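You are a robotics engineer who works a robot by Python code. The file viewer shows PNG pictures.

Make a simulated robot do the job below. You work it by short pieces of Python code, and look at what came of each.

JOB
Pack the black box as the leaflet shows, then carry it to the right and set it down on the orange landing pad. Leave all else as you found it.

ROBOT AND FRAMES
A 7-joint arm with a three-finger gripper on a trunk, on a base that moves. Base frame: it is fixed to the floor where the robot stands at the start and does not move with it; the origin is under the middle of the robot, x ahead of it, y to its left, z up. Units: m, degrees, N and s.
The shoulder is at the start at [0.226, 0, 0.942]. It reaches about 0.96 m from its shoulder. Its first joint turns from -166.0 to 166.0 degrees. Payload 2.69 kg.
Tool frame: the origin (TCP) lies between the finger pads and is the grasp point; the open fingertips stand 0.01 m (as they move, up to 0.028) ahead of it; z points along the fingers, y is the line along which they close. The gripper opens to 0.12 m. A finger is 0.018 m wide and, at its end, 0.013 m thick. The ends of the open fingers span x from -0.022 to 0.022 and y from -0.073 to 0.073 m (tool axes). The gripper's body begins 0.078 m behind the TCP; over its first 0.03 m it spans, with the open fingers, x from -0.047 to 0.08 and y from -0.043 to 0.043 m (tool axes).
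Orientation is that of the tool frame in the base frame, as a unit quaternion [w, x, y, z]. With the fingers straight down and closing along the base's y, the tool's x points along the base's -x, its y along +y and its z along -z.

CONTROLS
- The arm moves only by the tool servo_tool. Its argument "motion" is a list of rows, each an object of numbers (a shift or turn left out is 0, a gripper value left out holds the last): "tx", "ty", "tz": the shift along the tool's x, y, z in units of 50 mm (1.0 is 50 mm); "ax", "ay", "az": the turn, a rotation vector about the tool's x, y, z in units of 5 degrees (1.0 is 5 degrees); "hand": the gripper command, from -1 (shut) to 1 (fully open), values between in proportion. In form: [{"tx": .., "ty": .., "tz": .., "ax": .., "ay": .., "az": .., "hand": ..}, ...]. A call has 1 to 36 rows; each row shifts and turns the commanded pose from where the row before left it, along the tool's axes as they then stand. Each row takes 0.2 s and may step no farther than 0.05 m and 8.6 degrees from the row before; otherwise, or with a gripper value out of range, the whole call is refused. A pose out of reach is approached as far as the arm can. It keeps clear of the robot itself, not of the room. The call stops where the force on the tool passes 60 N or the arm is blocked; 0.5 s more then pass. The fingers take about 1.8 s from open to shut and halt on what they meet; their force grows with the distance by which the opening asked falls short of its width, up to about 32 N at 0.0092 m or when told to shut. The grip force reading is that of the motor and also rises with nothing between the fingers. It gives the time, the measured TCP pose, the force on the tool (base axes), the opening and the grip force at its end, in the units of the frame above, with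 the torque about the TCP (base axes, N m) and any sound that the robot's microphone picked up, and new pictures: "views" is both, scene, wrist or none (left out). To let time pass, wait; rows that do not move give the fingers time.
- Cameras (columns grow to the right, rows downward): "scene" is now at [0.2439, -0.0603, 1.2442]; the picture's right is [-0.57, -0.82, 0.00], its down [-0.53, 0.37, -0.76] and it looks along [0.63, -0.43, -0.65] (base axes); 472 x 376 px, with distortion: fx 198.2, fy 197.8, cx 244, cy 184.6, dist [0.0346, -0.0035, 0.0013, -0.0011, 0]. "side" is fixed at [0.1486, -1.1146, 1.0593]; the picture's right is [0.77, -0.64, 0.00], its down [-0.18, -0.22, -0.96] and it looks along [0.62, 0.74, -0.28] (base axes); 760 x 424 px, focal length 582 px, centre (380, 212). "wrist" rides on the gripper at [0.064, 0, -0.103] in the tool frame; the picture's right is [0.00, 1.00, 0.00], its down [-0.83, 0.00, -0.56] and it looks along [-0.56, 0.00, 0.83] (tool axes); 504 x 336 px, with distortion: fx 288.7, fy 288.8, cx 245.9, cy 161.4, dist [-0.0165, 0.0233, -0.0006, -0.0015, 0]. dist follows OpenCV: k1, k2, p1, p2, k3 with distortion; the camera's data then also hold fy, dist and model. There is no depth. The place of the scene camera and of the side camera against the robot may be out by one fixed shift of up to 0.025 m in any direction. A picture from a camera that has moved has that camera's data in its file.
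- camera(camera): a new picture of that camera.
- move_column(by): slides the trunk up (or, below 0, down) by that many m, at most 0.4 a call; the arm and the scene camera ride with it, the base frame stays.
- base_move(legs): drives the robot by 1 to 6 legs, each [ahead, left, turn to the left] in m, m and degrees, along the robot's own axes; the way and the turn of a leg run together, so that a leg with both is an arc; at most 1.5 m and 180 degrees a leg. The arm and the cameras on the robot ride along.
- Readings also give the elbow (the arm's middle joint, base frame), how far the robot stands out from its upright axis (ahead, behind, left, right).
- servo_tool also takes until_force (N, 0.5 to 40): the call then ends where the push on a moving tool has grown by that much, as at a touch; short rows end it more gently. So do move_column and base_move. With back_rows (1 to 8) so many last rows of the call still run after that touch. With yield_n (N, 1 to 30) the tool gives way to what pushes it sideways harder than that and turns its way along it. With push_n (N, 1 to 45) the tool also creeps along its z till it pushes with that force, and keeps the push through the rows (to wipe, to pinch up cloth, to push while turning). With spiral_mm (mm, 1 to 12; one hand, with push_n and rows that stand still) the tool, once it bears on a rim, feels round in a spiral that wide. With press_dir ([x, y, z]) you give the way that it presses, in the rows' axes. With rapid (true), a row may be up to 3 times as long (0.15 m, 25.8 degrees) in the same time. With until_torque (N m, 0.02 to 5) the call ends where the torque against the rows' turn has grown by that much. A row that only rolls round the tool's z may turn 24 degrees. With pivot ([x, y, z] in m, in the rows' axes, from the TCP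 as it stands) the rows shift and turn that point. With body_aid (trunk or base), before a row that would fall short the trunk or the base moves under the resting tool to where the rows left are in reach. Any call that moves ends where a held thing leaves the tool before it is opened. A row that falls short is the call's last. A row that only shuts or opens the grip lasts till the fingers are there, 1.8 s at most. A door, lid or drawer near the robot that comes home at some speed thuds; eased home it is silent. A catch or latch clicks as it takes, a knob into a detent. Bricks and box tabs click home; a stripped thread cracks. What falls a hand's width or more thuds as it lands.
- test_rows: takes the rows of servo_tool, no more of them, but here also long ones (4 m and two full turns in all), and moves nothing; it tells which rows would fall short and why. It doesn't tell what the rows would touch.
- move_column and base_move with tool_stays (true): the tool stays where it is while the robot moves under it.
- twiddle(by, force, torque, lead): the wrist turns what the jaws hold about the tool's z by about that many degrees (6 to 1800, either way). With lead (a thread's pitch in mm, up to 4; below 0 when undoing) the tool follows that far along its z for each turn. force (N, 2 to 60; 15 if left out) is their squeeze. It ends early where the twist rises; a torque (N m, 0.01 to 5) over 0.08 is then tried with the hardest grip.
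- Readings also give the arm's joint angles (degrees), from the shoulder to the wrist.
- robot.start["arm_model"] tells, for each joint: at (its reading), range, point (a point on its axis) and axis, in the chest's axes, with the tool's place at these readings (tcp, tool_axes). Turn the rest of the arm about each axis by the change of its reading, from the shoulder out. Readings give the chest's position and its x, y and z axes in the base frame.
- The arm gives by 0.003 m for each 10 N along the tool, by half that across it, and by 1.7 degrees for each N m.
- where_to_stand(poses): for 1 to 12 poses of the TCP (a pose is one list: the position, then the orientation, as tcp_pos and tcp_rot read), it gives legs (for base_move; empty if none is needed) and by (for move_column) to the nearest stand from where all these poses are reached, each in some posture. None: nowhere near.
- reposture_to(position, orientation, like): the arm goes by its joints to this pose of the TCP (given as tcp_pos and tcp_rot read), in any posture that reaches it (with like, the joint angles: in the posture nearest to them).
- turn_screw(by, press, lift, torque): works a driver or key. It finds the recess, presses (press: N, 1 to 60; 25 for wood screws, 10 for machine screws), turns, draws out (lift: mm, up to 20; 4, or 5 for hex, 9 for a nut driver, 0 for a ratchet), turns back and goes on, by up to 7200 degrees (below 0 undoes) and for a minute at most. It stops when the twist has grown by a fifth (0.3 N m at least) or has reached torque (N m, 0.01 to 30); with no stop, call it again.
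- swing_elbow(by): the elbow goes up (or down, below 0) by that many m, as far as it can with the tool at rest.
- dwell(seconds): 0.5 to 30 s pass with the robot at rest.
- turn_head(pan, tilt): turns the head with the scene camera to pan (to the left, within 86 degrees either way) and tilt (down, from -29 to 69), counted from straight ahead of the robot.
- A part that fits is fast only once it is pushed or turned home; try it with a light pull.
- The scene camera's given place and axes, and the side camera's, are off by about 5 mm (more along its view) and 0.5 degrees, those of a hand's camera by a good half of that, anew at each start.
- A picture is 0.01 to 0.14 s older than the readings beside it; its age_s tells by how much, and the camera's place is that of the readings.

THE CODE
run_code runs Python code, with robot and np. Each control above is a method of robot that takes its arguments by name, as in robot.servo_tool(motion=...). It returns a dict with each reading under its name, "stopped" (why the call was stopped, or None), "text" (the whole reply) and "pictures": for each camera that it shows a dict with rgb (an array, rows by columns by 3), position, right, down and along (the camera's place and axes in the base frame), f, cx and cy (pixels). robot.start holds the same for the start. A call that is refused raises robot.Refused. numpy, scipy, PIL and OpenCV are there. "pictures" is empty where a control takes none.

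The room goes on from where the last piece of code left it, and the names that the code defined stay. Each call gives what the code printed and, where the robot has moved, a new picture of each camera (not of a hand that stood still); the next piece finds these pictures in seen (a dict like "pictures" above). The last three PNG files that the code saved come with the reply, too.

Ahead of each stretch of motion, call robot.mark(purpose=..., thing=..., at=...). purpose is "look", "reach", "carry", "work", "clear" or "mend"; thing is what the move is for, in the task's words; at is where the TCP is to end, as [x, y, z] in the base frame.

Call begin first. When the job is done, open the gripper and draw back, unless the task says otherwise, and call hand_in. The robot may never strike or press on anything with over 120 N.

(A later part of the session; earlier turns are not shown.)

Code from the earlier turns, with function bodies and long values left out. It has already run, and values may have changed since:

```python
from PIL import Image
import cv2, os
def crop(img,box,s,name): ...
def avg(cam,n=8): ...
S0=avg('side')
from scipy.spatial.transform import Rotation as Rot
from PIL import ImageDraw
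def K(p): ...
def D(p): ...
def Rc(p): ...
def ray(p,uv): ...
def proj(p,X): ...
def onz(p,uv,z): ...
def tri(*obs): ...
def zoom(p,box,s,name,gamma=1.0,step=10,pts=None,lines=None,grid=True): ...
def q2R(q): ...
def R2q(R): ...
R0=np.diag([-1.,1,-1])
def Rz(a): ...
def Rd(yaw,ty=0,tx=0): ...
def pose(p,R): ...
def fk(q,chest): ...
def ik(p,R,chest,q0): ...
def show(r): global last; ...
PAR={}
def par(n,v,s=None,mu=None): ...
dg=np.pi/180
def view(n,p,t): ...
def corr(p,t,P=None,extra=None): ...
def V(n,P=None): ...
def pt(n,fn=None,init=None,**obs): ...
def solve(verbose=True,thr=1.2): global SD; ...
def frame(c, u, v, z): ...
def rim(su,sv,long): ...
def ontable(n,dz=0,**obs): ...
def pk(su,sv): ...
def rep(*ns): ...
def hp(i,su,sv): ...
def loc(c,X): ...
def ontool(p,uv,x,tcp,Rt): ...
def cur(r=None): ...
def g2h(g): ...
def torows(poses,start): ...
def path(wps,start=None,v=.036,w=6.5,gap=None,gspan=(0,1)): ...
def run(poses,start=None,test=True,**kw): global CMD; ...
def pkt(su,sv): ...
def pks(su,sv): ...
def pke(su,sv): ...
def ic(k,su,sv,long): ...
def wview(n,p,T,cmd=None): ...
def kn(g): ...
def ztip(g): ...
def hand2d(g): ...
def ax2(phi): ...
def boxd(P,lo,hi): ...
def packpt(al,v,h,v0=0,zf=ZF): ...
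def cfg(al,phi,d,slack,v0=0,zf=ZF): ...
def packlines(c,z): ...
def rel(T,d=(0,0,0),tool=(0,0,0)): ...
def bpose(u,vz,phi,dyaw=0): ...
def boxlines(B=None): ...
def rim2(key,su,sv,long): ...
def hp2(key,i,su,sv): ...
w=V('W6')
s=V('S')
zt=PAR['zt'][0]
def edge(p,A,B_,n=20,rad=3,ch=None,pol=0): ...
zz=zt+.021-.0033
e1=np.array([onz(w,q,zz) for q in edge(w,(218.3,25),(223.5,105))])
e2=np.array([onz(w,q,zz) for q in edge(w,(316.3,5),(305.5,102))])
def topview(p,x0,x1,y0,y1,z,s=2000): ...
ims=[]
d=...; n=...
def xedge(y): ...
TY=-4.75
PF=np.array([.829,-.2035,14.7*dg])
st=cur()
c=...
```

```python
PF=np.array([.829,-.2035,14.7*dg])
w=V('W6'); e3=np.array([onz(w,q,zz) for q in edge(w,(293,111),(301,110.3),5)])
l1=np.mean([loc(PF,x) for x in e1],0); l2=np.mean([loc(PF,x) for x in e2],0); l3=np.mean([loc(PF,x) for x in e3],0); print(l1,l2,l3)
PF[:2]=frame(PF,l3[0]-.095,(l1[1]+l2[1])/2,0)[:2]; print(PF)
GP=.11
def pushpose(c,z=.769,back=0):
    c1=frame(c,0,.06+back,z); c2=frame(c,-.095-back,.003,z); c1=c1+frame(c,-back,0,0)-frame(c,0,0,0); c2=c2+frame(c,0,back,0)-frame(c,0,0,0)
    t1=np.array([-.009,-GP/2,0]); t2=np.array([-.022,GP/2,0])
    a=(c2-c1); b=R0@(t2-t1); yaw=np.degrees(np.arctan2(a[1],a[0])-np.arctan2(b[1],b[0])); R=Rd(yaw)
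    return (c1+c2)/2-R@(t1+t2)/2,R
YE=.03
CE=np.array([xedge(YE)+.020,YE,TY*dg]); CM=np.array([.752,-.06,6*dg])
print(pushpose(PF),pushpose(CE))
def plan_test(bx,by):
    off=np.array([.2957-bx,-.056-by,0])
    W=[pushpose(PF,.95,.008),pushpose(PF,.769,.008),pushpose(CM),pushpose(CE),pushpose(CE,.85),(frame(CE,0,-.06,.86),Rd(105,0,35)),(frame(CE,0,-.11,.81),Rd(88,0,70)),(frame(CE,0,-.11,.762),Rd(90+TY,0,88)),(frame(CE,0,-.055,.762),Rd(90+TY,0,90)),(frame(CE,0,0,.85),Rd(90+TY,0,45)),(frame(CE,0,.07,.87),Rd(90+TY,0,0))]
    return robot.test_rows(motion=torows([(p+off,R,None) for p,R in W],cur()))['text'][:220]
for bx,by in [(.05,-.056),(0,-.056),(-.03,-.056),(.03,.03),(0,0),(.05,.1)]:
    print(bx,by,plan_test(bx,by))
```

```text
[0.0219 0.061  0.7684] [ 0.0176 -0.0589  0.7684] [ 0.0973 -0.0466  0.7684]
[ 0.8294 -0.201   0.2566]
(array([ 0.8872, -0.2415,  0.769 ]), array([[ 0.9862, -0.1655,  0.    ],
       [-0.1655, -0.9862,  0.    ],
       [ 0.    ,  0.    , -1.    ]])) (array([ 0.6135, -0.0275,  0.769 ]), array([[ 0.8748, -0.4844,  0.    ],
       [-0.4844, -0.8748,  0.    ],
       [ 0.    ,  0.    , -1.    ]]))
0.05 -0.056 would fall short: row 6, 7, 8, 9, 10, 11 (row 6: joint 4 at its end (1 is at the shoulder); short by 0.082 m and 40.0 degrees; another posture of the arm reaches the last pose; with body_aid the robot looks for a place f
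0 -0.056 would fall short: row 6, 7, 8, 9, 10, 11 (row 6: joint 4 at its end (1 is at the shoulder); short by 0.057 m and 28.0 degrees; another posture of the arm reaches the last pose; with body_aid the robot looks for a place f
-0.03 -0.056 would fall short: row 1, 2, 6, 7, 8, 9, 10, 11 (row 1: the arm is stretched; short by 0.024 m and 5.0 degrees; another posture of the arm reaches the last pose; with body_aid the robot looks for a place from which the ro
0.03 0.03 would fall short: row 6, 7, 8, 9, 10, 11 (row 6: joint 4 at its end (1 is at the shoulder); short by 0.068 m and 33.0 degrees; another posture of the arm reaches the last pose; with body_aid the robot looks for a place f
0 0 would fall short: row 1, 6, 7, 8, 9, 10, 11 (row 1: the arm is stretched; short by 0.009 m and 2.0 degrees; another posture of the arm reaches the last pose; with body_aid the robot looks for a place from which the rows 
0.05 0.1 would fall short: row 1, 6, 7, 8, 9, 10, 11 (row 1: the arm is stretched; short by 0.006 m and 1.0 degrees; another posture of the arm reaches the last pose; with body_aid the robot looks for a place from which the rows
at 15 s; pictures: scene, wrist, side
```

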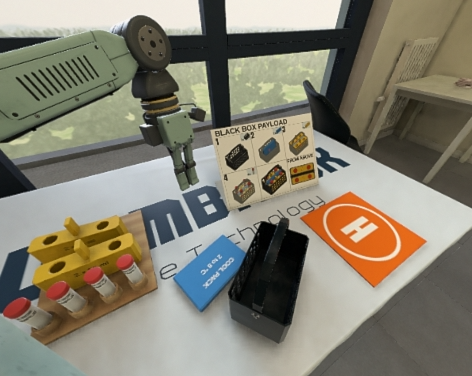

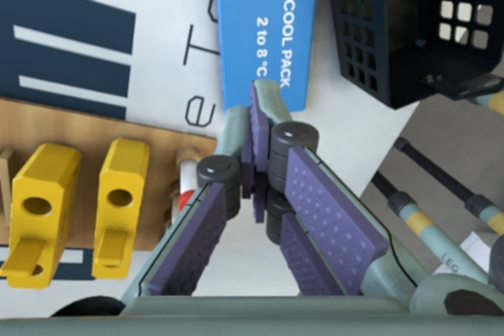

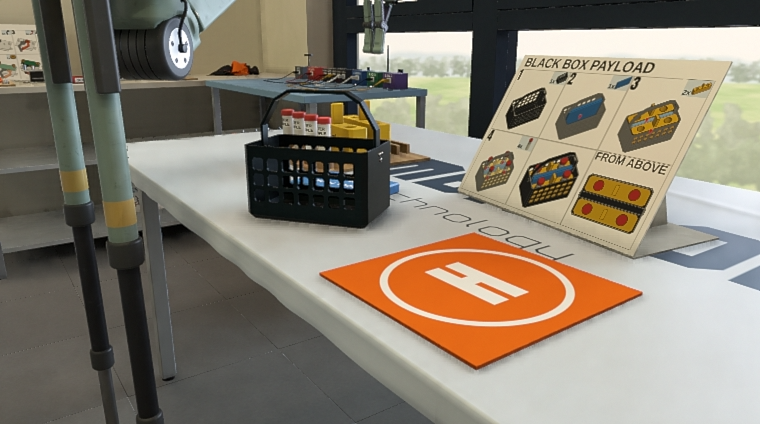

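```python
def plan_test2(A,Bs,dz=0):
    o1=np.array([.2957-A[0],-.056-A[1],0]);o2=np.array([.2957-Bs[0],-.056-Bs[1],-dz])
    W=[(p+o1,R) for p,R in [pushpose(PF,.95,.008),pushpose(PF,.769,.008),pushpose(CM),pushpose(CE),pushpose(CE,.83)]]
    W+=[(p+o2,R) for p,R in [(frame(CE,0,-.16,.80),Rd(115,0,45)),(frame(CE,0,-.11,.762),Rd(90+TY,0,90)),(frame(CE,0,-.055,.762),Rd(90+TY,0,90)),(frame(CE,0,0,.85),Rd(90+TY,0,45)),(frame(CE,0,.07,.87),Rd(90+TY,0,0))]]
    return robot.test_rows(motion=torows([(p,R,None) for p,R in W],cur()))['text'][:220]
for A,Bs in [((.09,-.056),(-.1,.03)),((.09,-.056),(-.15,.03)),((.09,-.056),(-.2,.03)),((.09,-.056),(-.15,-.056)),((.09,-.056),(-.2,-.056)),((.09,-.056),(-.15,.12))]:
    print(A,Bs,plan_test2(A,Bs))
```

```text
(0.09, -0.056) (-0.1, 0.03) would fall short: row 6, 7, 8, 9 (row 6: joint 4 at its end (1 is at the shoulder); short by 0.03 m and 48.0 degrees; another posture of the arm reaches the last pose; with body_aid the robot looks for a place from which
(0.09, -0.056) (-0.15, 0.03) would fall short: row 6, 7, 8, 9 (row 6: joint 4 at its end (1 is at the shoulder); short by 0.037 m and 43.0 degrees; another posture of the arm reaches the last pose; with body_aid the robot looks for a place from whic
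(0.09, -0.056) (-0.2, 0.03) would fall short: row 6, 7, 8, 9 (row 6: joint 4 at its end (1 is at the shoulder); short by 0.052 m and 31.0 degrees; another posture of the arm reaches the last pose; with body_aid the robot looks for a place from whic
(0.09, -0.056) (-0.15, -0.056) would fall short: row 6, 7, 8, 9 (row 6: joint 4 at its end (1 is at the shoulder); short by 0.063 m and 43.0 degrees; another posture of the arm reaches the last pose; with body_aid the robot looks for a place from whic
(0.09, -0.056) (-0.2, -0.056) would fall short: row 6, 7, 8, 9 (row 6: joint 4 at its end (1 is at the shoulder); short by 0.065 m and 32.0 degrees; another posture of the arm reaches the last pose; with body_aid the robot looks for a place from whic
(0.09, -0.056) (-0.15, 0.12) would fall short: row 6, 7, 8, 9 (row 6: joint 4 at its end (1 is at the shoulder); short by 0.082 m and 42.0 degrees; another posture of the arm reaches the last pose; with body_aid the robot looks for a place from whic
at 15 s; pictures: scene, wrist, side
```

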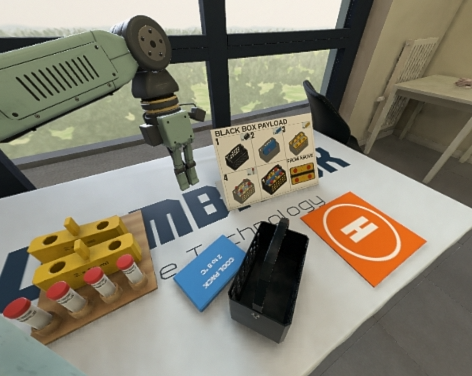

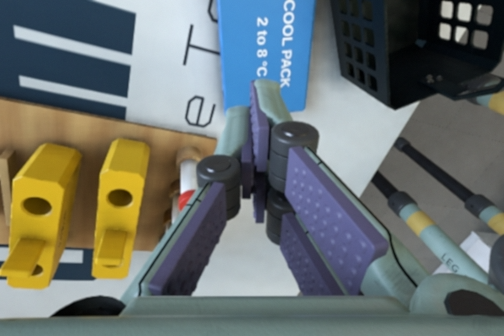

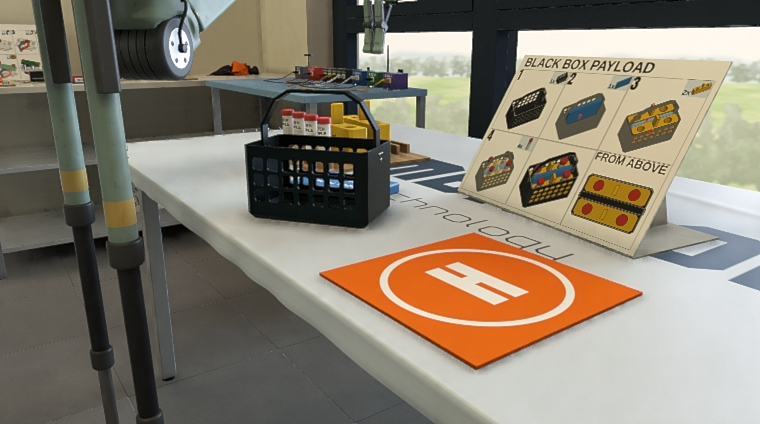

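```python
def trace(W,ch,q=None,start=None,n=8):
    q=np.array(last['joint angles']) if q is None else q; a=start or cur()
    for p,R in W:
        rv=Rot.from_matrix(a[1].T@R).as_rotvec()
        for s in np.linspace(0,1,n+1)[1:]:
            q,e=ik(a[0]+(p-a[0])*s,a[1]@Rot.from_rotvec(rv*s).as_matrix(),ch,q)
        a=(p,R); P=fk(q,ch)[2]; print(q.round(0),round(e,2),'elbow',P[3]-ch,'wrist',P[5]-ch,R[:,2])
    return q
ch=np.array(last['chest position'])
A,Bs=(.09,-.056),(-.15,.03)
o1=np.array([.2957-A[0],-.056-A[1],0]);o2=np.array([.2957-Bs[0],-.056-Bs[1],0])
W=[(p+o1,R) for p,R in [pushpose(PF,.95,.008),pushpose(PF,.769,.008),pushpose(CM),pushpose(CE),pushpose(CE,.83)]]
W+=[(p+o2,R) for p,R in [(frame(CE,0,-.16,.80),Rd(115,0,45)),(frame(CE,0,-.11,.762),Rd(90+TY,0,90)),(frame(CE,0,-.055,.762),Rd(90+TY,0,90)),(frame(CE,0,0,.85),Rd(90+TY,0,45)),(frame(CE,0,.07,.87),Rd(90+TY,0,0))]]
trace(W,ch)
```

```text
[-17. 115. 100.  70.  63.  90. -41.] 0.0 elbow [0.4253 0.0641 0.1446] wrist [ 0.6805 -0.1919  0.1586] [ 0.  0. -1.]
[-17. 102. 109.  76.  73.  75. -45.] 0.0 elbow [0.4488 0.0724 0.063 ] wrist [ 0.6805 -0.1919 -0.0224] [ 0.  0. -1.]
[-43. 108. 108. 106.  76.  68. -39.] 0.0 elbow [0.3747 0.2119 0.1023] wrist [ 0.5865 -0.0535 -0.0224] [ 0.  0. -1.]
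[-72. 116. 105. 142.  84.  61. -36.] 0.0 elbow [0.2337 0.3009 0.1497] wrist [ 0.397   0.0279 -0.0224] [ 0.  0. -1.]
[-78. 120.  92. 142.  72.  66. -31.] 0.0 elbow [0.2012 0.2983 0.1778] wrist [0.397  0.0279 0.0386] [ 0.  0. -1.]
[-42. 119. 117. 147. 125.  85. -49.] 5.88 elbow [0.3626 0.1915 0.1588] wrist [ 0.3477 -0.0915 -0.066 ] [ 0.6409  0.2988 -0.7071]
[-15. 112. 147. 147. 164. 115. -67.] 13.0 elbow [0.4385 0.0692 0.107 ] wrist [ 0.2846 -0.0984 -0.1742] [ 0.9966 -0.0828 -0.    ]
[-15. 113. 147. 143. 164. 112. -66.] 12.49 elbow [0.4364 0.0684 0.1139] wrist [ 0.3137 -0.1027 -0.1802] [ 0.9966 -0.0828 -0.    ]
[-68.  59.  79. 137. 141.  91.  43.] 0.0 elbow [ 0.2489  0.2769 -0.1788] wrist [ 0.4301  0.0131 -0.0103] [ 0.7047 -0.0586 -0.7071]
[-38.  78.  65.  87. 105. 114.  52.] 0.0 elbow [ 0.3989  0.1948 -0.0597] wrist [ 0.6658 -0.0065  0.0786] [ 0.  0. -1.]
at 15 s; pictures: none, as the robot has not moved
```

```python
def plan_test3(A,Bs,dz=0):
    o1=np.array([.2957-A[0],-.056-A[1],0]);o2=np.array([.2957-Bs[0],-.056-Bs[1],-dz])
    W=[(p+o1,R) for p,R in [pushpose(PF,.95,.008),pushpose(PF,.769,.008),pushpose(CM),pushpose(CE),pushpose(CE,.81)]]
    W+=[(p+o2,R) for p,R in [(frame(CE,0,-.2,.78),Rd(115,0,40)),(frame(CE,0,-.10,.762),Rd(90+TY,0,90)),(frame(CE,0,-.055,.762),Rd(90+TY,0,90)),(frame(CE,0,-.02,.85),Rd(90+TY,0,45)),(frame(CE,0,.03,.88),Rd(90+TY,0,20)),(frame(CE,0,.06,.87),Rd(90+TY,0,0))]]
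    return robot.test_rows(motion=torows([(p,R,None) for p,R in W],cur()))['text'][:150]
for Bs in [(-.22,.03),(-.25,.03),(-.28,.03),(-.32,.03),(-.2,-.15),(-.25,-.056),(-.15,-.25),(-.1,-.3),(-.25,.15)]:
    print(Bs,plan_test3((.06,-.056),Bs))
```

```text
(-0.22, 0.03) would fall short: row 6, 7, 8, 9 (row 6: joint 4 at its end (1 is at the shoulder); short by 0.02 m and 21.0 degrees; another posture of the arm reach
(-0.25, 0.03) would fall short: row 7, 8, 9 (row 7: joint 4 at its end (1 is at the shoulder); short by 0.098 m and 57.0 degrees; another posture of the arm reaches
(-0.28, 0.03) would fall short: row 7, 8, 9 (row 7: joint 2, 5 at its end (1 is at the shoulder); short by 0.06 m and 35.0 degrees; another posture of the arm reach
(-0.32, 0.03) would fall short: row 7, 8, 9 (row 7: joint 2, 5 at its end (1 is at the shoulder); short by 0.058 m and 34.0 degrees; no clear posture reaches the la
(-0.2, -0.15) would fall short: row 6, 7, 8, 9 (row 6: joint 4 at its end (1 is at the shoulder); short by 0.071 m and 23.0 degrees; another posture of the arm reac
(-0.25, -0.056) would fall short: row 6, 7, 8, 9 (row 6: joint 4 at its end (1 is at the shoulder); short by 0.006 m and 4.0 degrees; another posture of the arm reach
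(-0.15, -0.25) would fall short: row 6, 7, 8, 9 (row 6: joint 4 at its end (1 is at the shoulder); short by 0.135 m and 27.0 degrees; another posture of the arm reac
(-0.1, -0.3) would fall short: row 6, 7, 8, 9, 10, 11 (row 6: joint 4 at its end (1 is at the shoulder); short by 0.212 m and 34.0 degrees; another posture of the 
(-0.25, 0.15) would fall short: row 7, 8, 9 (row 7: joint 3, 5 at its end (1 is at the shoulder); short by 0.034 m and 19.0 degrees; another posture of the arm reac
at 15 s; pictures: scene, wrist, side
```

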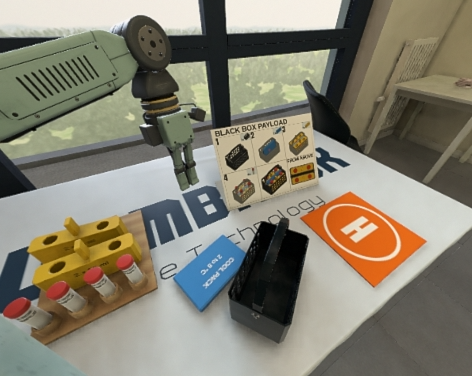

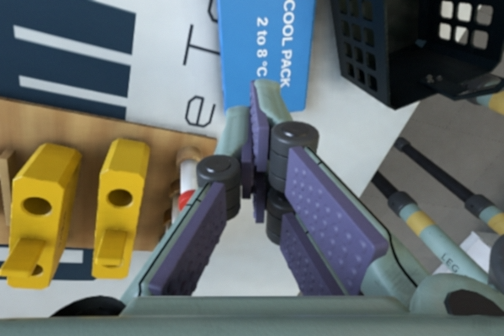

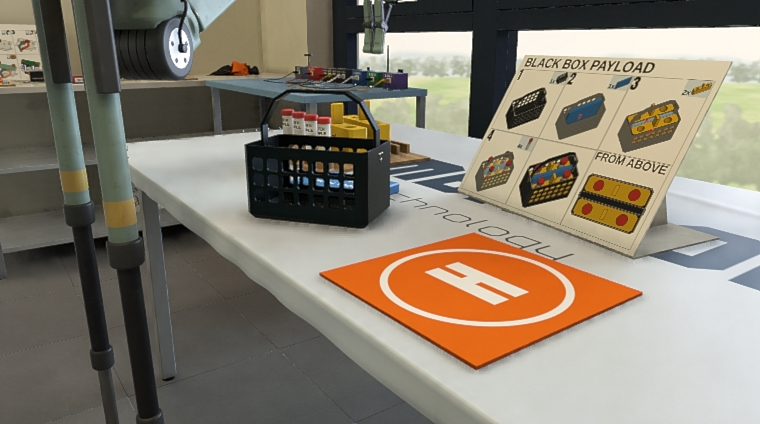

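```python
B=PAR['box2'].copy()
for Bs in [(-.2,.03),(-.25,.03)]:
  for flip in (0,1):
    F=Rz(180) if flip else np.eye(3)
    ch=np.array([Bs[0]+.127,Bs[1],1.027]); print(Bs,'thumb down' if flip else 'two fingers down')
    W=[(frame(CE,0,-.10,.762),Rd(90+TY,0,90)@F),(frame(CE,0,-.055,.762),Rd(90+TY,0,90)@F),(frame(CE,0,-.02,.85),Rd(90+TY,0,45)@F),(frame(CE,0,.03,.88),Rd(90+TY,0,20)@F),(frame(CE,0,.06,.87),Rd(90+TY,0,0)@F)]
    best=min([ik(*W[0],ch,np.array([-60,75,110,120,20,-70,j])) for j in (-150,-50,50,150)],key=lambda x:x[1])
    q=trace(W,ch,best[0],W[0])
    ch2=np.array([.4227,-.055,1.027])
    trace([bpose(0,(.07,1.02),15)[:1]+(bpose(0,(0,0),15)[1]@F,),(bpose(0,(.01,.88),32)[0],bpose(0,(0,0),32)[1]@F)],ch2,q,(W[-1][0]+ch2-ch,W[-1][1]))
```

```text
(-0.2, 0.03) two fingers down
[-71.  82. 143. 135.  54. -77. 152.] 0.0 elbow [ 0.2336  0.3271 -0.0773] wrist [ 0.3112  0.0278 -0.265 ] [ 0.9966 -0.0828 -0.    ]
[-68.  82. 137. 130.  49. -74. 151.] 0.0 elbow [ 0.256   0.3169 -0.0778] wrist [ 0.3561  0.0241 -0.265 ] [ 0.9966 -0.0828 -0.    ]
[-61. 124. 111. 132. -45. -42. 172.] 0.31 elbow [0.2763 0.2515 0.191 ] wrist [ 0.458   0.0147 -0.0134] [ 0.7047 -0.0586 -0.7071]
[-49. 124. 114. 123. -61. -44. 172.] 12.32 elbow [0.3251 0.2106 0.1892] wrist [ 0.5052 -0.0285 -0.014 ] [ 0.3408 -0.0283 -0.9397]
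[-40. 124. 120. 117. -74. -46. 172.] 20.53 elbow [0.3564 0.1741 0.1866] wrist [ 0.5303 -0.0589 -0.0287] [ 0.  0. -1.]
[ -29.   97.   56.  123. -127. -103.  133.] 0.0 elbow [0.4244 0.147  0.0632] wrist [ 0.3904 -0.177   0.2204] [-0.22   -0.1364 -0.9659]
[ -33.   77.   74.  134. -115.  -88.  135.] 0.0 elbow [ 0.4143  0.1637 -0.0727] wrist [ 0.3936 -0.175   0.0526] [-0.4503 -0.2793 -0.848 ]
(-0.2, 0.03) thumb down
[-67.  86. 144. 135.  53. -81. -31.] 0.0 elbow [ 0.2605  0.3192 -0.0568] wrist [ 0.3112  0.0278 -0.265 ] [ 0.9966 -0.0828 -0.    ]
[-63.  85. 139. 130.  48. -78. -33.] 0.0 elbow [ 0.2799  0.3089 -0.0554] wrist [ 0.3561  0.024  -0.265 ] [ 0.9966 -0.0828 -0.    ]
[-61. 124. 110. 131. -47. -41.  -6.] 0.0 elbow [0.2751 0.2522 0.1913] wrist [ 0.4597  0.0154 -0.0106] [ 0.7047 -0.0586 -0.7071]
[ -51.  120.  104.  104. -102.  -57.   44.] 0.0 elbow [0.3255 0.2246 0.1719] wrist [0.5951 0.0042 0.0742] [ 0.3408 -0.0283 -0.9397]
[ -36.  112.  107.   76. -116.  -80.   60.] 0.0 elbow [0.393  0.1716 0.1247] wrist [ 0.7053 -0.005   0.0784] [ 0.  0. -1.]
[ -44.  124.   68.  123. -143.  -81.  -25.] 0.0 elbow [0.3311 0.1797 0.2124] wrist [ 0.3904 -0.1771  0.2204] [-0.22   -0.1364 -0.9659]
[ -38.  110.   89.  134. -135.  -60.  -25.] 0.0 elbow [0.3882 0.1793 0.125 ] wrist [ 0.3937 -0.175   0.0526] [-0.4503 -0.2793 -0.848 ]
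(-0.25, 0.03) two fingers down
[-69.  81. 136. 129.  50. -72. 151.] 0.0 elbow [ 0.2504  0.3188 -0.081 ] wrist [ 0.3612  0.0278 -0.265 ] [ 0.9966 -0.0828 -0.    ]
[-65.  81. 132. 123.  46. -68. 150.] 0.0 elbow [ 0.2738  0.3065 -0.0818] wrist [ 0.4061  0.0241 -0.265 ] [ 0.9966 -0.0828 -0.    ]
[-55. 124. 116. 123. -46. -37. 172.] 0.95 elbow [0.3039 0.2316 0.1887] wrist [ 0.5044  0.0139 -0.0193] [ 0.7047 -0.0586 -0.7071]
[-44. 124. 121. 115. -60. -38. 172.] 13.36 elbow [0.3444 0.1909 0.1862] wrist [ 0.5473 -0.0206 -0.0257] [ 0.3408 -0.0283 -0.9397]
[-35. 124. 128. 110. -71. -37. 172.] 21.92 elbow [0.3713 0.1539 0.1832] wrist [ 0.5681 -0.0448 -0.0463] [ 0.  0. -1.]
[ -29.   97.   56.  123. -127. -103.  133.] 0.0 elbow [0.4238 0.1477 0.0645] wrist [ 0.3904 -0.177   0.2204] [-0.22   -0.1364 -0.9659]
[ -33.   77.   75.  134. -115.  -88.  135.] 0.0 elbow [ 0.4143  0.1643 -0.071 ] wrist [ 0.3936 -0.175   0.0526] [-0.4503 -0.2793 -0.848 ]
(-0.25, 0.03) thumb down
[-64.  85. 139. 129.  48. -76. -33.] 0.0 elbow [ 0.2771  0.3104 -0.0556] wrist [ 0.3612  0.0278 -0.265 ] [ 0.9966 -0.0828 -0.    ]
[-61.  85. 134. 123.  44. -73. -34.] 0.0 elbow [ 0.2974  0.298  -0.0553] wrist [ 0.4061  0.024  -0.265 ] [ 0.9966 -0.0828 -0.    ]
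[-55. 124. 114. 122. -51. -37.  -3.] 0.0 elbow [0.3013 0.2333 0.1894] wrist [ 0.5097  0.0154 -0.0106] [ 0.7047 -0.0586 -0.7071]
[ -44.  118.  107.   92. -105.  -58.   50.] 0.0 elbow [0.3544 0.2018 0.1593] wrist [0.6451 0.0042 0.0742] [ 0.3408 -0.0283 -0.9397]
[ -28.  109.  110.   60. -116.  -83.   68.] 0.0 elbow [0.4208 0.1304 0.1044] wrist [ 0.7553 -0.005   0.0784] [ 0.  0. -1.]
[ -44.  124.   68.  123. -143.  -81.  -25.] 0.0 elbow [0.3311 0.1797 0.2124] wrist [ 0.3904 -0.1771  0.2204] [-0.22   -0.1364 -0.9659]
[ -38.  110.   89.  134. -135.  -60.  -25.] 0.0 elbow [0.3882 0.1793 0.125 ] wrist [ 0.3937 -0.175   0.0526] [-0.4503 -0.2793 -0.848 ]
at 15 s; pictures: none, as the robot has not moved
```

```python
P1=pushpose(PF,.80,.007)
robot.mark(purpose='mend',thing='cool pack',at=pushpose(PF,.769,.007)[0].tolist())
show(robot.base_move(legs=[[-.22,0,0]],tool_stays=True))
ps=path([(pushpose(PF,.93,.012)[0],Rd(152)),P1],gap=GP)
run(ps)
W7=avg('wrist',12); wview('W7',W7,cur())
def flat(c,z=.7684): return [[frame(c,su*.095,sv*.06,z) for su,sv in [(1,1),(1,-1),(-1,-1),(-1,1),(1,1)]]]
zoom(V('W7'),(0,0,504,336),3,'a.png',step=20,lines=flat(PF)+boxlines(PAR['box2']),gamma=.8)
```

```text
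{'stopped': None, 'time_s': 19.6, 'tcp_pos': [0.9046, -0.2061, 1.0421], 'tcp_rot': [0.072, 0.775, -0.625, -0.059], 'wrist_force': [-0.6, 0.7, -0.8], 'torque': [0.02, -0.03, 0.02], 'finger_gap': 0.0, 'grasp_force': 24.9, 'joint angles': [-7.0, 111.4, 89.9, 35.9, 69.1, 114.9, 43.8], 'chest position': [0.2006, -0.0544, 1.0275]}
   robot x, y, heading: [0.075, -0.0553, -0.3]
14 rows: every row is in reach
{'stopped': None, 'time_s': 22.9, 'tcp_pos': [0.8951, -0.2464, 0.8007], 'tcp_rot': [0.0, 0.996, -0.085, -0.002], 'wrist_force': [-0.1, -0.6, -0.7], 'torque': [0.01, -0.02, -0.01], 'finger_gap': 0.1098, 'grasp_force': 0.1, 'joint angles': [-17.2, 99.7, 102.4, 71.6, 76.6, 81.6, -42.8], 'chest position': [0.2008, -0.0544, 1.0274]}
   joints allow a turn about the tool's z of: [210.0, -130.0]
   robot x, y, heading: [0.075, -0.0553, -0.3]
err mm [-0.7  0.1  0.7] deg [-0.02 -0.23  0.23]
at 23 s; pictures: scene, wrist, side, a.png
```

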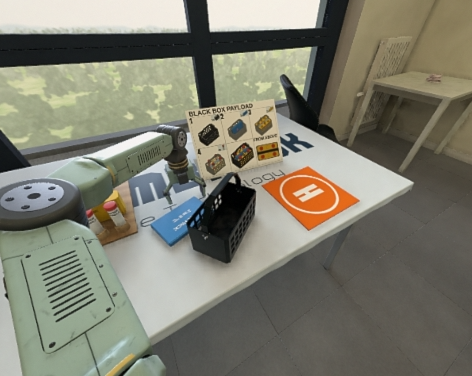

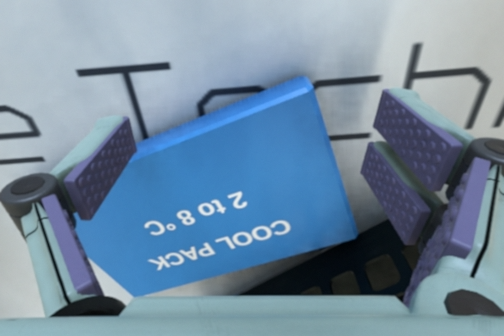

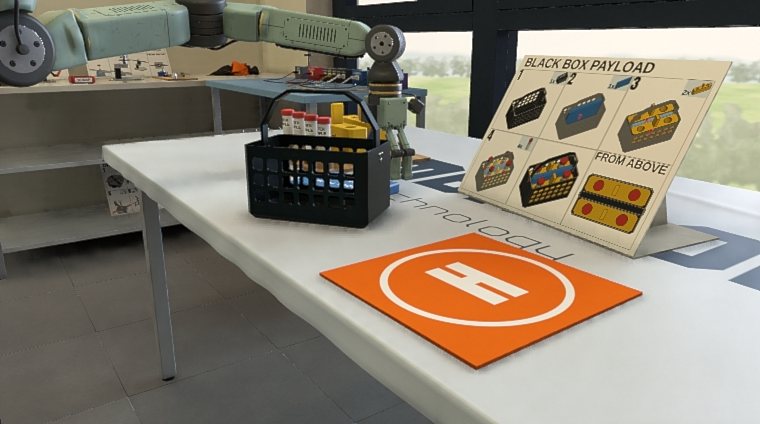

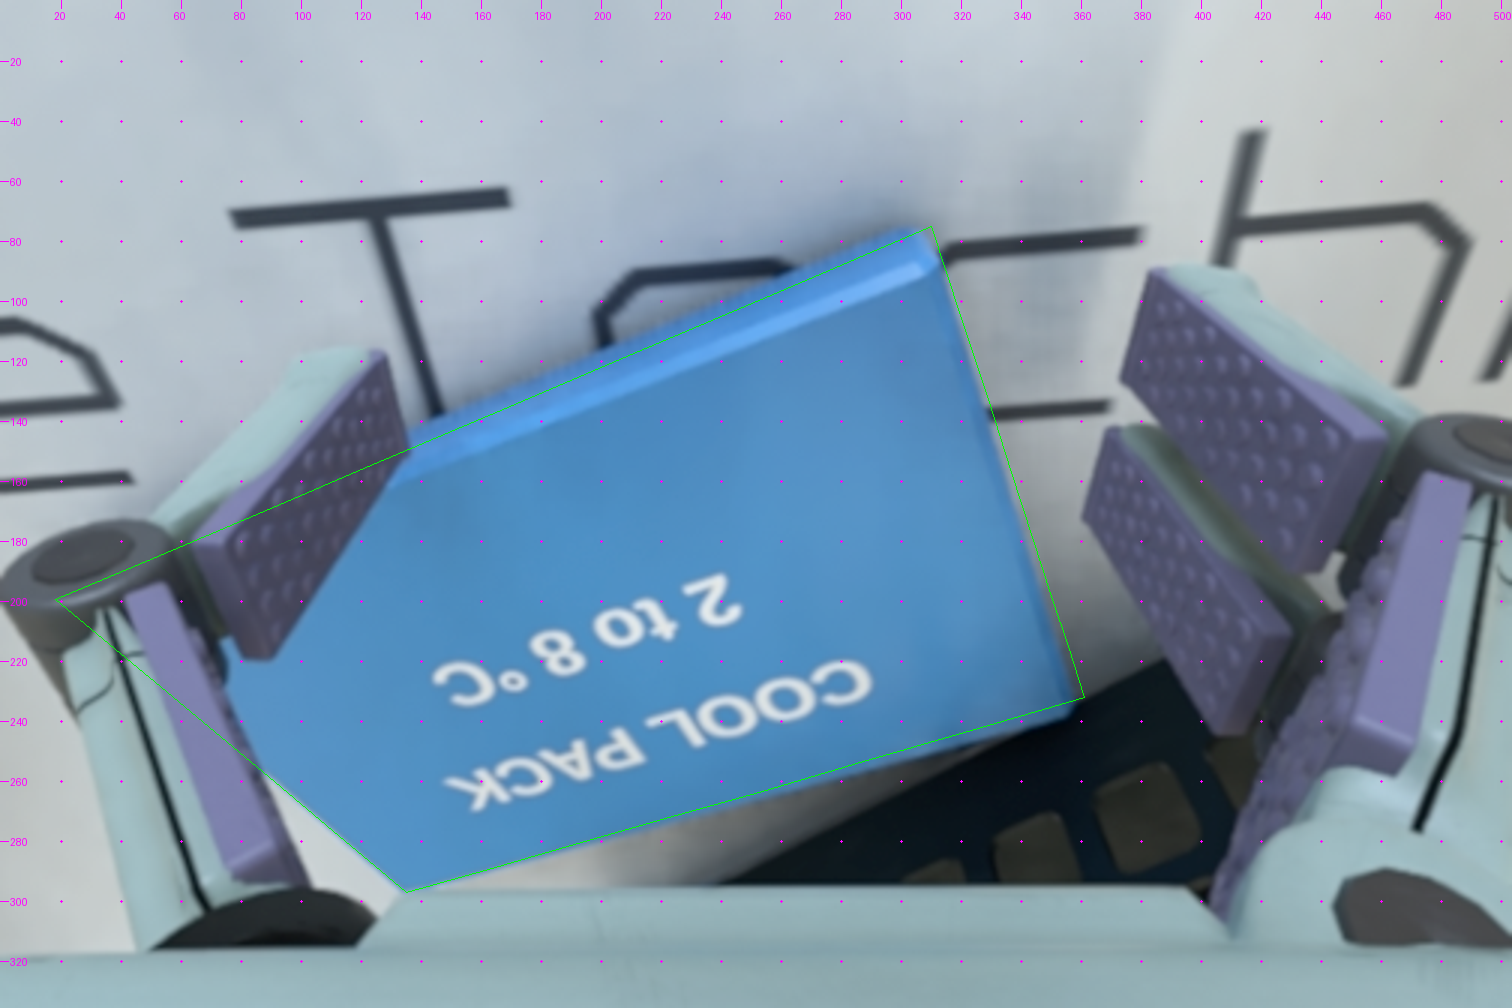

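```python
pt('Tj',W7=(124.3,69));pt('Tl',W7=(77,73));pt('Tr',W7=(169.7,65.3))
par('pf',PF,[.02,.02,.2]); par('pH',[.12],[.003])
def pfc(key,su,sv): return lambda P:frame(P[key],su*(P['pdim'][0]-P['pch'][0]),sv*(P['pH'][0]/2-P['pch'][0]),P['zt'][0]+2*P['pdim'][1])
pt('pfFR',pfc('pf',-1,1),W7=(306.5,92.3,.7)); pt('pfNR',pfc('pf',-1,-1),W7=(353,235,1)); pt('pfNL',pfc('pf',1,-1),W7=(135,293.5,1.5),W6=(302.3,108,1))
solve(); rep('cam_wrist','v_W7','zt','pf','pH','pdim','box2')
PF=PAR['pf'].copy()
CM=np.array([.757,-.055,7*dg]); CN=np.array([xedge(YE)+.085,.005,-3*dg])
robot.mark(purpose='mend',thing='cool pack',at=pushpose(CE)[0].tolist())
ps=path([pushpose(PF,.769,.006)],start=CMD,v=.02)
ps+=path([pushpose(PF,.769,0),pushpose(CM),pushpose(CN)],start=ps[-1][:2],v=.016)
# clearance of the pack's corners to the box on the way
Tp=pushpose(PF); cs=[Tp[1].T@(frame(PF,u,v,.76)-Tp[0]) for u,v in [(-.095,-.06),(-.05,-.06),(0,-.06),(.095,.06)]]
print([round(boxd(np.array([loc(PAR['box2'],p+R@c)[:2] for c in cs]),[-.108,-.066],[.108,.066]),3) for p,R,_ in ps[5:]])
print([(p+R@cs[3]).round(3)[:2] for p,R,_ in ps[5:14]])
run(ps,start=CMD)
W8=avg('wrist',8); wview('W8',W8,cur())
zoom(V('W8'),(0,0,504,336),3,'a.png',step=20,lines=flat(CN)+[[[xedge(-.2),-.2,.7507],[xedge(.2),.2,.7507]]],gamma=.8)
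```

```text
W1 rms 0.43 [('h0Lf', [np.float64(1.1), np.float64(1.5)]), ('A_FLe', [np.float64(1.5), np.float64(-1.4)])]
W0 rms 0.35 []
S rms 0.36 []
C1 rms 0.32 []
C0 rms 0.48 [('thumb', [np.float64(-1.2), np.float64(-2.3)])]
W2 rms 0.45 [('psFL', [np.float64(-1.9), np.float64(-0.2)]), ('B_NRl', [np.float64(1.3), np.float64(0.1)])]
W3 rms 0.34 [('B_FRe', [np.float64(-1.1), np.float64(-1.2)])]
W6 rms 0.5 [('2FLl', [np.float64(-1.3), np.float64(1.3)]), ('pfNL', [np.float64(0.2), np.float64(1.4)])]
C6 rms 0.44 [('2h1Ln', [np.float64(-1.4), np.float64(-0.3)])]
W7 rms 0.77 [('pfNL', [np.float64(-0.9), np.float64(2.4)])]
cam_wrist [-0.0038  0.0007 -0.0024  0.0016 -0.0061 -0.0004] +- [0.0003 0.0006 0.0009 0.0014 0.0013 0.0013]
v_W7 [-0.0001  0.     -0.0005  0.0001  0.0001  0.0001] +- [0.0004 0.0004 0.0005 0.0009 0.0009 0.0009]
zt [0.7501] +- [0.0011]
pf [ 0.8288 -0.2006  0.2446] +- [0.0007 0.0006 0.0055]
pH [0.1177] +- [0.0011]
pdim [0.094  0.0105 0.8802] +- [0.0004 0.0002 0.0014]
box2 [ 0.7015 -0.3013  0.5544] +- [0.0006 0.0007 0.004 ]
[np.float64(0.007), np.float64(0.006), np.float64(0.007), np.float64(0.008), np.float64(0.011), np.float64(0.014), np.float64(0.016), np.float64(0.019), np.float64(0.02), np.float64(0.019), np.float64(0.021), np.float64(0.031), np.float64(0.045), np.float64(0.061), np.float64(0.075), np.float64(0.09), np.float64(0.104), np.float64(0.117), np.float64(0.13), np.float64(0.139), np.float64(0.142)]
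[array([ 0.858, -0.088]), array([ 0.85 , -0.076]), array([ 0.843, -0.062]), array([ 0.838, -0.048]), array([ 0.834, -0.033]), array([ 0.83 , -0.019]), array([ 0.827, -0.004]), array([0.823, 0.01 ]), array([0.818, 0.024])]
26 rows: every row is in reach
{'stopped': None, 'time_s': 28.5, 'tcp_pos': [0.6814, -0.0526, 0.769], 'tcp_rot': [0.001, 0.973, -0.232, 0.002], 'wrist_force': [2.0, 0.1, 1.3], 'torque': [0.02, -0.05, -0.05], 'finger_gap': 0.1105, 'grasp_force': 0.8, 'joint angles': [-62.2, 106.2, 102.3, 127.8, 84.4, 70.5, -36.2], 'chest position': [0.2008, -0.0544, 1.0274]}
   joints allow a turn about the tool's z of: [200.0, -140.0]
   robot x, y, heading: [0.075, -0.0553, -0.3]
err mm [ 1.2 -1.4  0. ] deg [-0.06  0.25 -0.4 ]
at 29 s; pictures: scene, wrist, side, a.png
```

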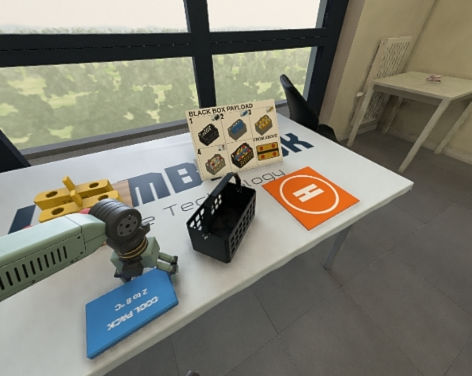

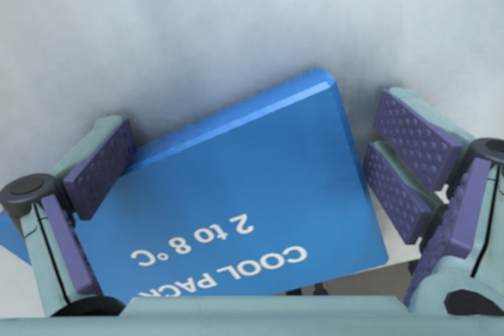

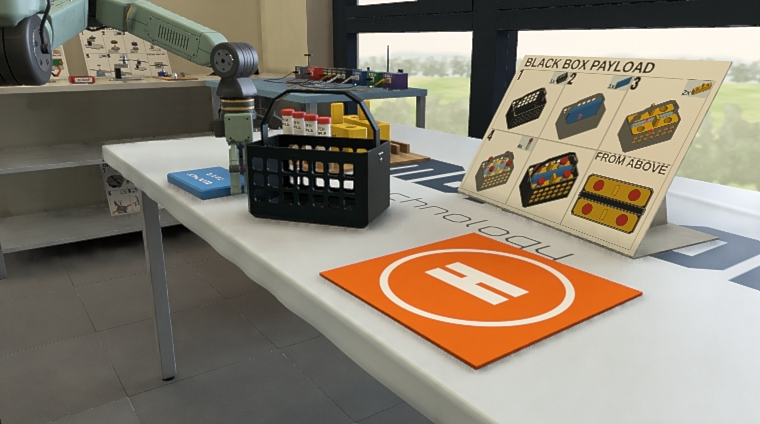

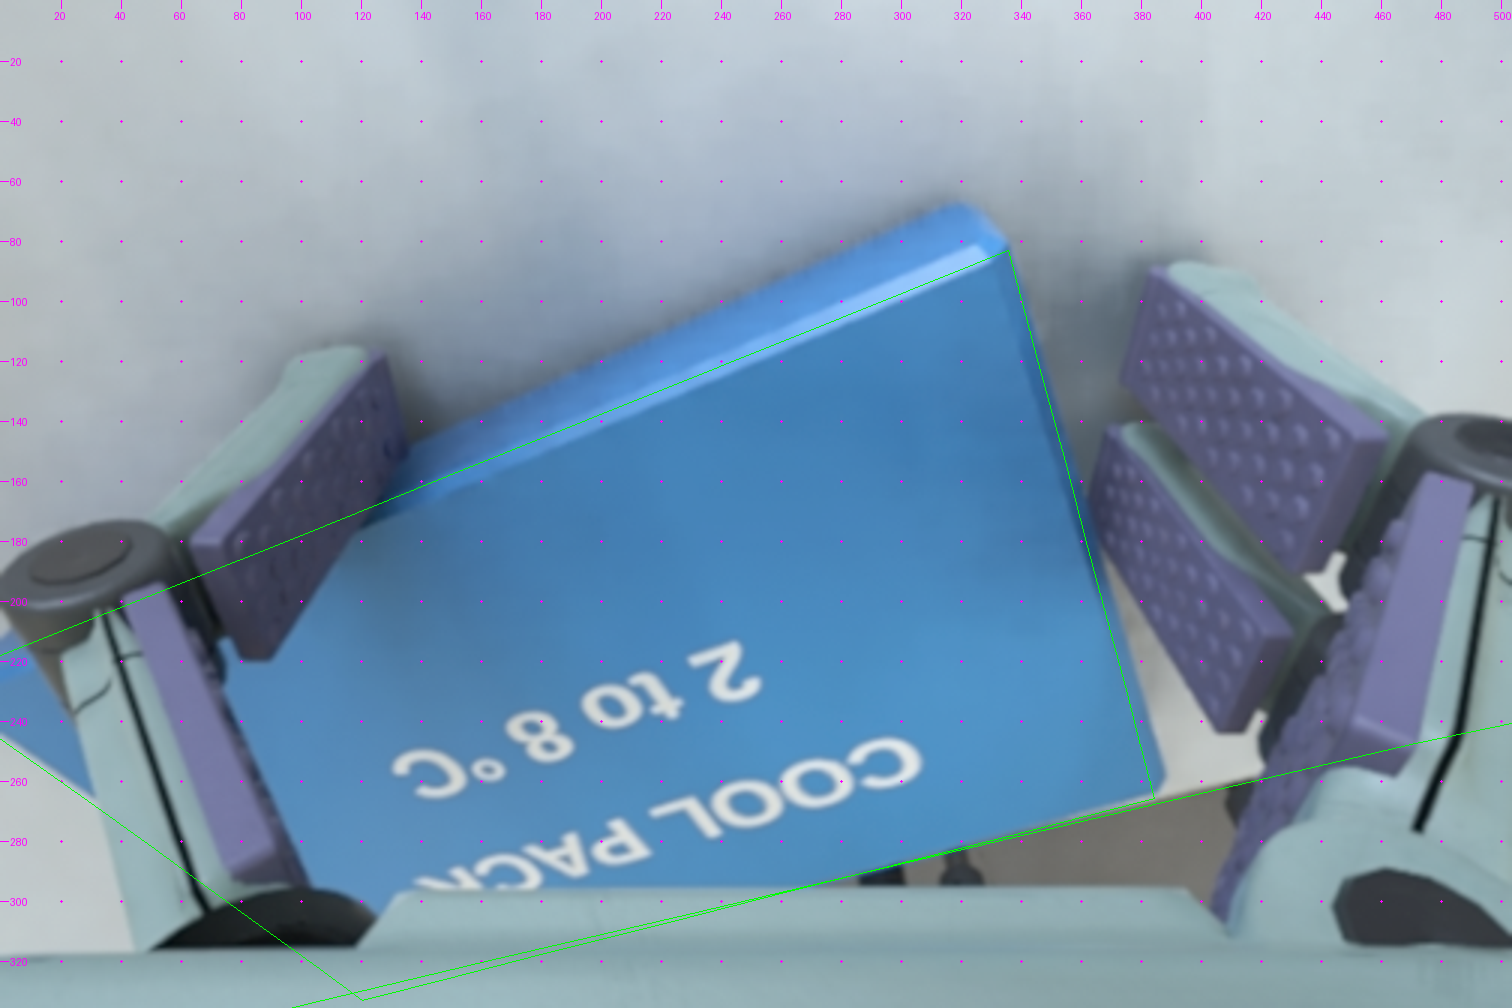

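```python
w=V('W8'); C8=avg('scene',2); view('C8',C8,'scene'); c=V('C8')
zs=.7503+.021-.0033
a=np.array([onz(w,q,zs+.0033) for q in edge(w,(160,159),(318,90),ch=[1,1,1],pol=-1)])
b=np.array([onz(w,q,zs) for q in edge(w,(372,200),(386,250))])
n_=np.array([onz(w,q,zs+.0033) for q in edge(w,(325,281),(378,267),10,ch=[-1,0,1])])
d=np.linalg.svd(a-a.mean(0))[2][0]; d*=np.sign(d[1]); yaw=np.arctan2(-d[0],d[1]); Cn=np.array([CN[0],CN[1],yaw])
la,lb,ln=[np.mean([loc(Cn,x) for x in e],0) for e in (a,b,n_)]; print(yaw/dg,la,lb,ln)
Cn[:2]=frame(Cn,lb[0]+.0945,(la[1]+ln[1])/2,0)[:2]; print(Cn, Cn[0]-xedge(Cn[1]))
te=np.array([onz(w,q,.7503) for q in edge(w,(392,264),(416,258),5)]); print('edge',[round(x[0]-xedge(x[1]),4) for x in te])
zoom(c,(70,255,200,376),8,'a.png',lines=flat(Cn)+[[[xedge(-.2),-.2,.7507],[xedge(.2),.2,.7507]]])
CE=np.array([xedge(YE)+.021,YE,TY*dg])
Rr=Rz((CE[2]-Cn[2])/dg); c0=np.r_[Cn[:2],0]; c1=np.r_[CE[:2],0]
TE=(c1+Rr@(CMD[0]-c0),Rr@CMD[1]); print(TE[0])
if abs(Cn[0]-CN[0])<.004 and abs(yaw-CN[2])<3*dg and abs(np.mean([x[0]-xedge(x[1]) for x in te]))<.005:
    run(path([TE],start=CMD,v=.011),start=CMD)
    W9=avg('wrist',8); wview('W9',W9,cur()); C9=avg('scene',2); view('C9',C9,'scene')
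```

```text
-1.6541015792877671 [-0.0555  0.0585  0.7713] [-0.0969 -0.0273  0.768 ] [-0.0741 -0.0564  0.7713]
[ 0.6385  0.0025 -0.0289] 0.08825891377370254
edge [np.float64(0.0012), np.float64(0.0013), np.float64(0.0009), np.float64(0.0006), np.float64(0.0009)]
[ 0.6123 -0.0259  0.769 ]
9 rows: every row is in reach
{'stopped': None, 'time_s': 30.6, 'tcp_pos': [0.6132, -0.0277, 0.7704], 'tcp_rot': [0.001, 0.965, -0.262, 0.003], 'wrist_force': [0.1, -0.6, 0.5], 'torque': [0.02, 0.0, -0.01], 'finger_gap': 0.1102, 'grasp_force': 0.1, 'joint angles': [-72.7, 108.2, 101.6, 139.9, 86.8, 68.5, -34.7], 'chest position': [0.2008, -0.0544, 1.0274]}
   joints allow a turn about the tool's z of: [200.0, -140.0]
   robot x, y, heading: [0.075, -0.0553, -0.3]
err mm [ 0.9 -1.8  1.4] deg [-0.02  0.36  0.06]
at 31 s; pictures: scene, wrist, side, a.png
```

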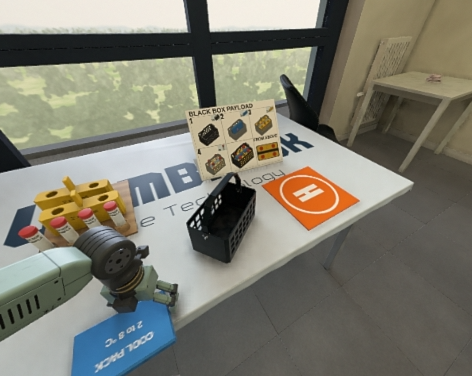

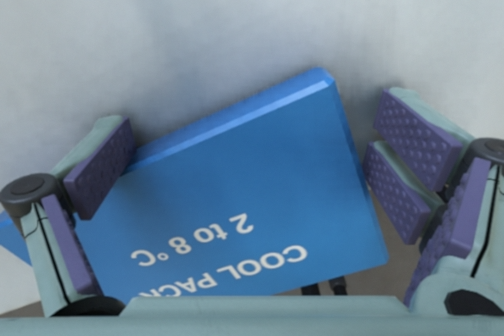

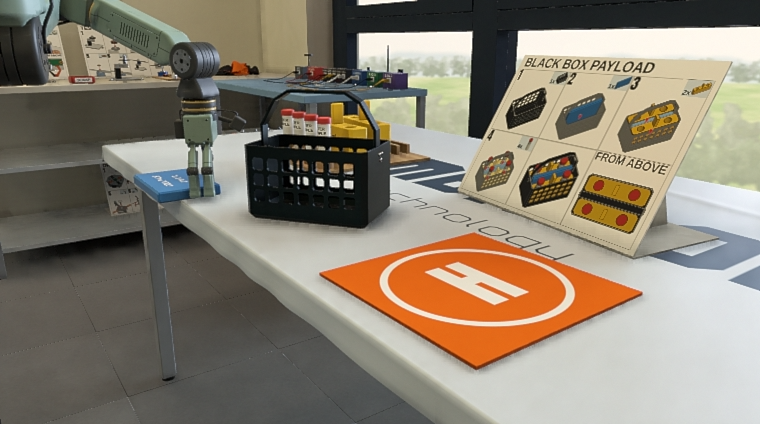

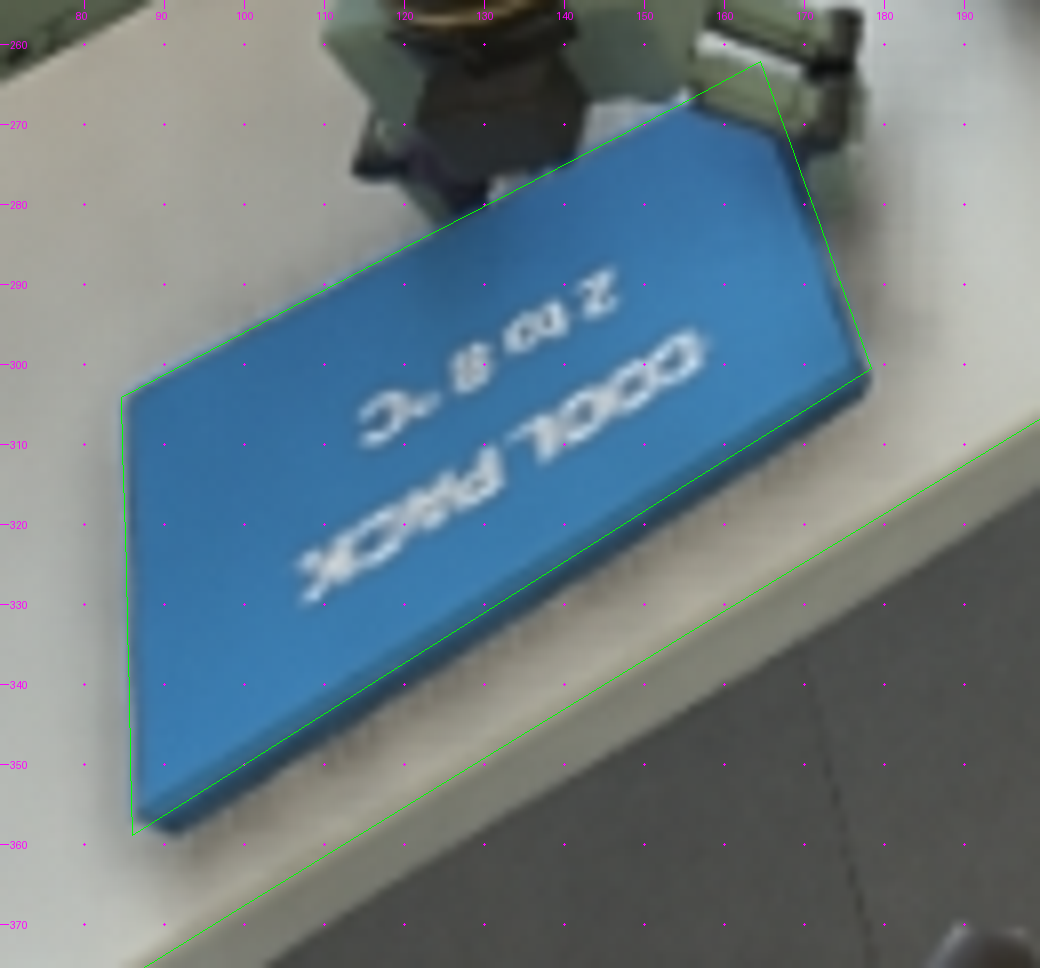

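```python
F180=Rz(180)
RL=Rd(90+TY,0,90)@F180
print(robot.where_to_stand(poses=[pose([.25,.04,.76],RL),pose([.25,-.3,.76],RL),pose([.25,.3,.76],RL),pose([.3,.0,.8],R0)])['text'])
ch0=np.array(last['chest position']); TL=(CMD[0]+[.004,-.004,.06],CMD[1])
qa,e=ik(*TL,ch0,np.array(last['joint angles'])); print(qa,e)
ch=ch0+[-.31,.085,0]
PRE=(frame(CE,0,-.122,.761),RL)
for seed in ([-70,85,135,130,48,-72,-33],[-80,75,125,130,48,-65,-25],[-85,65,115,130,48,-60,-20]):
    qb,e=ik(*PRE,ch,np.array(seed,float)); print(qb,e,fk(qb,ch)[2][3])
qb,e=ik(*PRE,ch,np.array([-80,75,125,130,48,-65,-25.]))
for s in np.linspace(0,1,9):
    p,R,_=fk(qa+(qb-qa)*s,ch); print(p,R[:,2])
zoom(V('C9'),(55,275,200,376),8,'a.png',lines=flat(CE)+[[[xedge(-.2),-.2,.7507],[xedge(.2),.2,.7507]]])
```

```text
legs: [[-0.225, 0.3, 0.0]]
by: 0.0
[-74.9717 111.5071  90.8202 138.9373  76.0564  73.4262 -31.4557] 1.3506157931707431e-05
[-69.809   82.4605 141.0196 133.1716  52.6309 -76.011  -29.1263] 7.5279237781002786e-06 [0.1336 0.3545 0.953 ]
[-79.428   74.3236 137.5526 133.1712  55.5126 -65.9192 -21.4128] 1.0347476359353172e-05 [0.0766 0.36   0.9051]
[-86.1111  68.3533 135.9207 133.171   56.7372 -58.6899 -15.9397] 1.5195558893399108e-05 [0.0374 0.3534 0.8711]
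[0.3063 0.0551 0.829 ] [ 0.  0. -1.]
[ 0.3159 -0.0053  0.8051] [ 0.0217 -0.3293 -0.944 ]
[ 0.3341 -0.0563  0.8012] [ 0.0998 -0.6003 -0.7935]
[ 0.3612 -0.0894  0.8095] [ 0.2357 -0.775  -0.5864]
[ 0.394  -0.0997  0.8203] [ 0.4155 -0.8321 -0.3674]
[ 0.4267 -0.087   0.8248] [ 0.6132 -0.7695 -0.1784]
[ 0.4517 -0.0548  0.8169] [ 0.796  -0.6033 -0.0492]
[ 0.4619 -0.0098  0.7949] [ 0.9319 -0.3626  0.008 ]
[0.4519 0.0401 0.761 ] [ 0.9966 -0.0828 -0.    ]
at 31 s; pictures: scene, wrist, side, a.png
```

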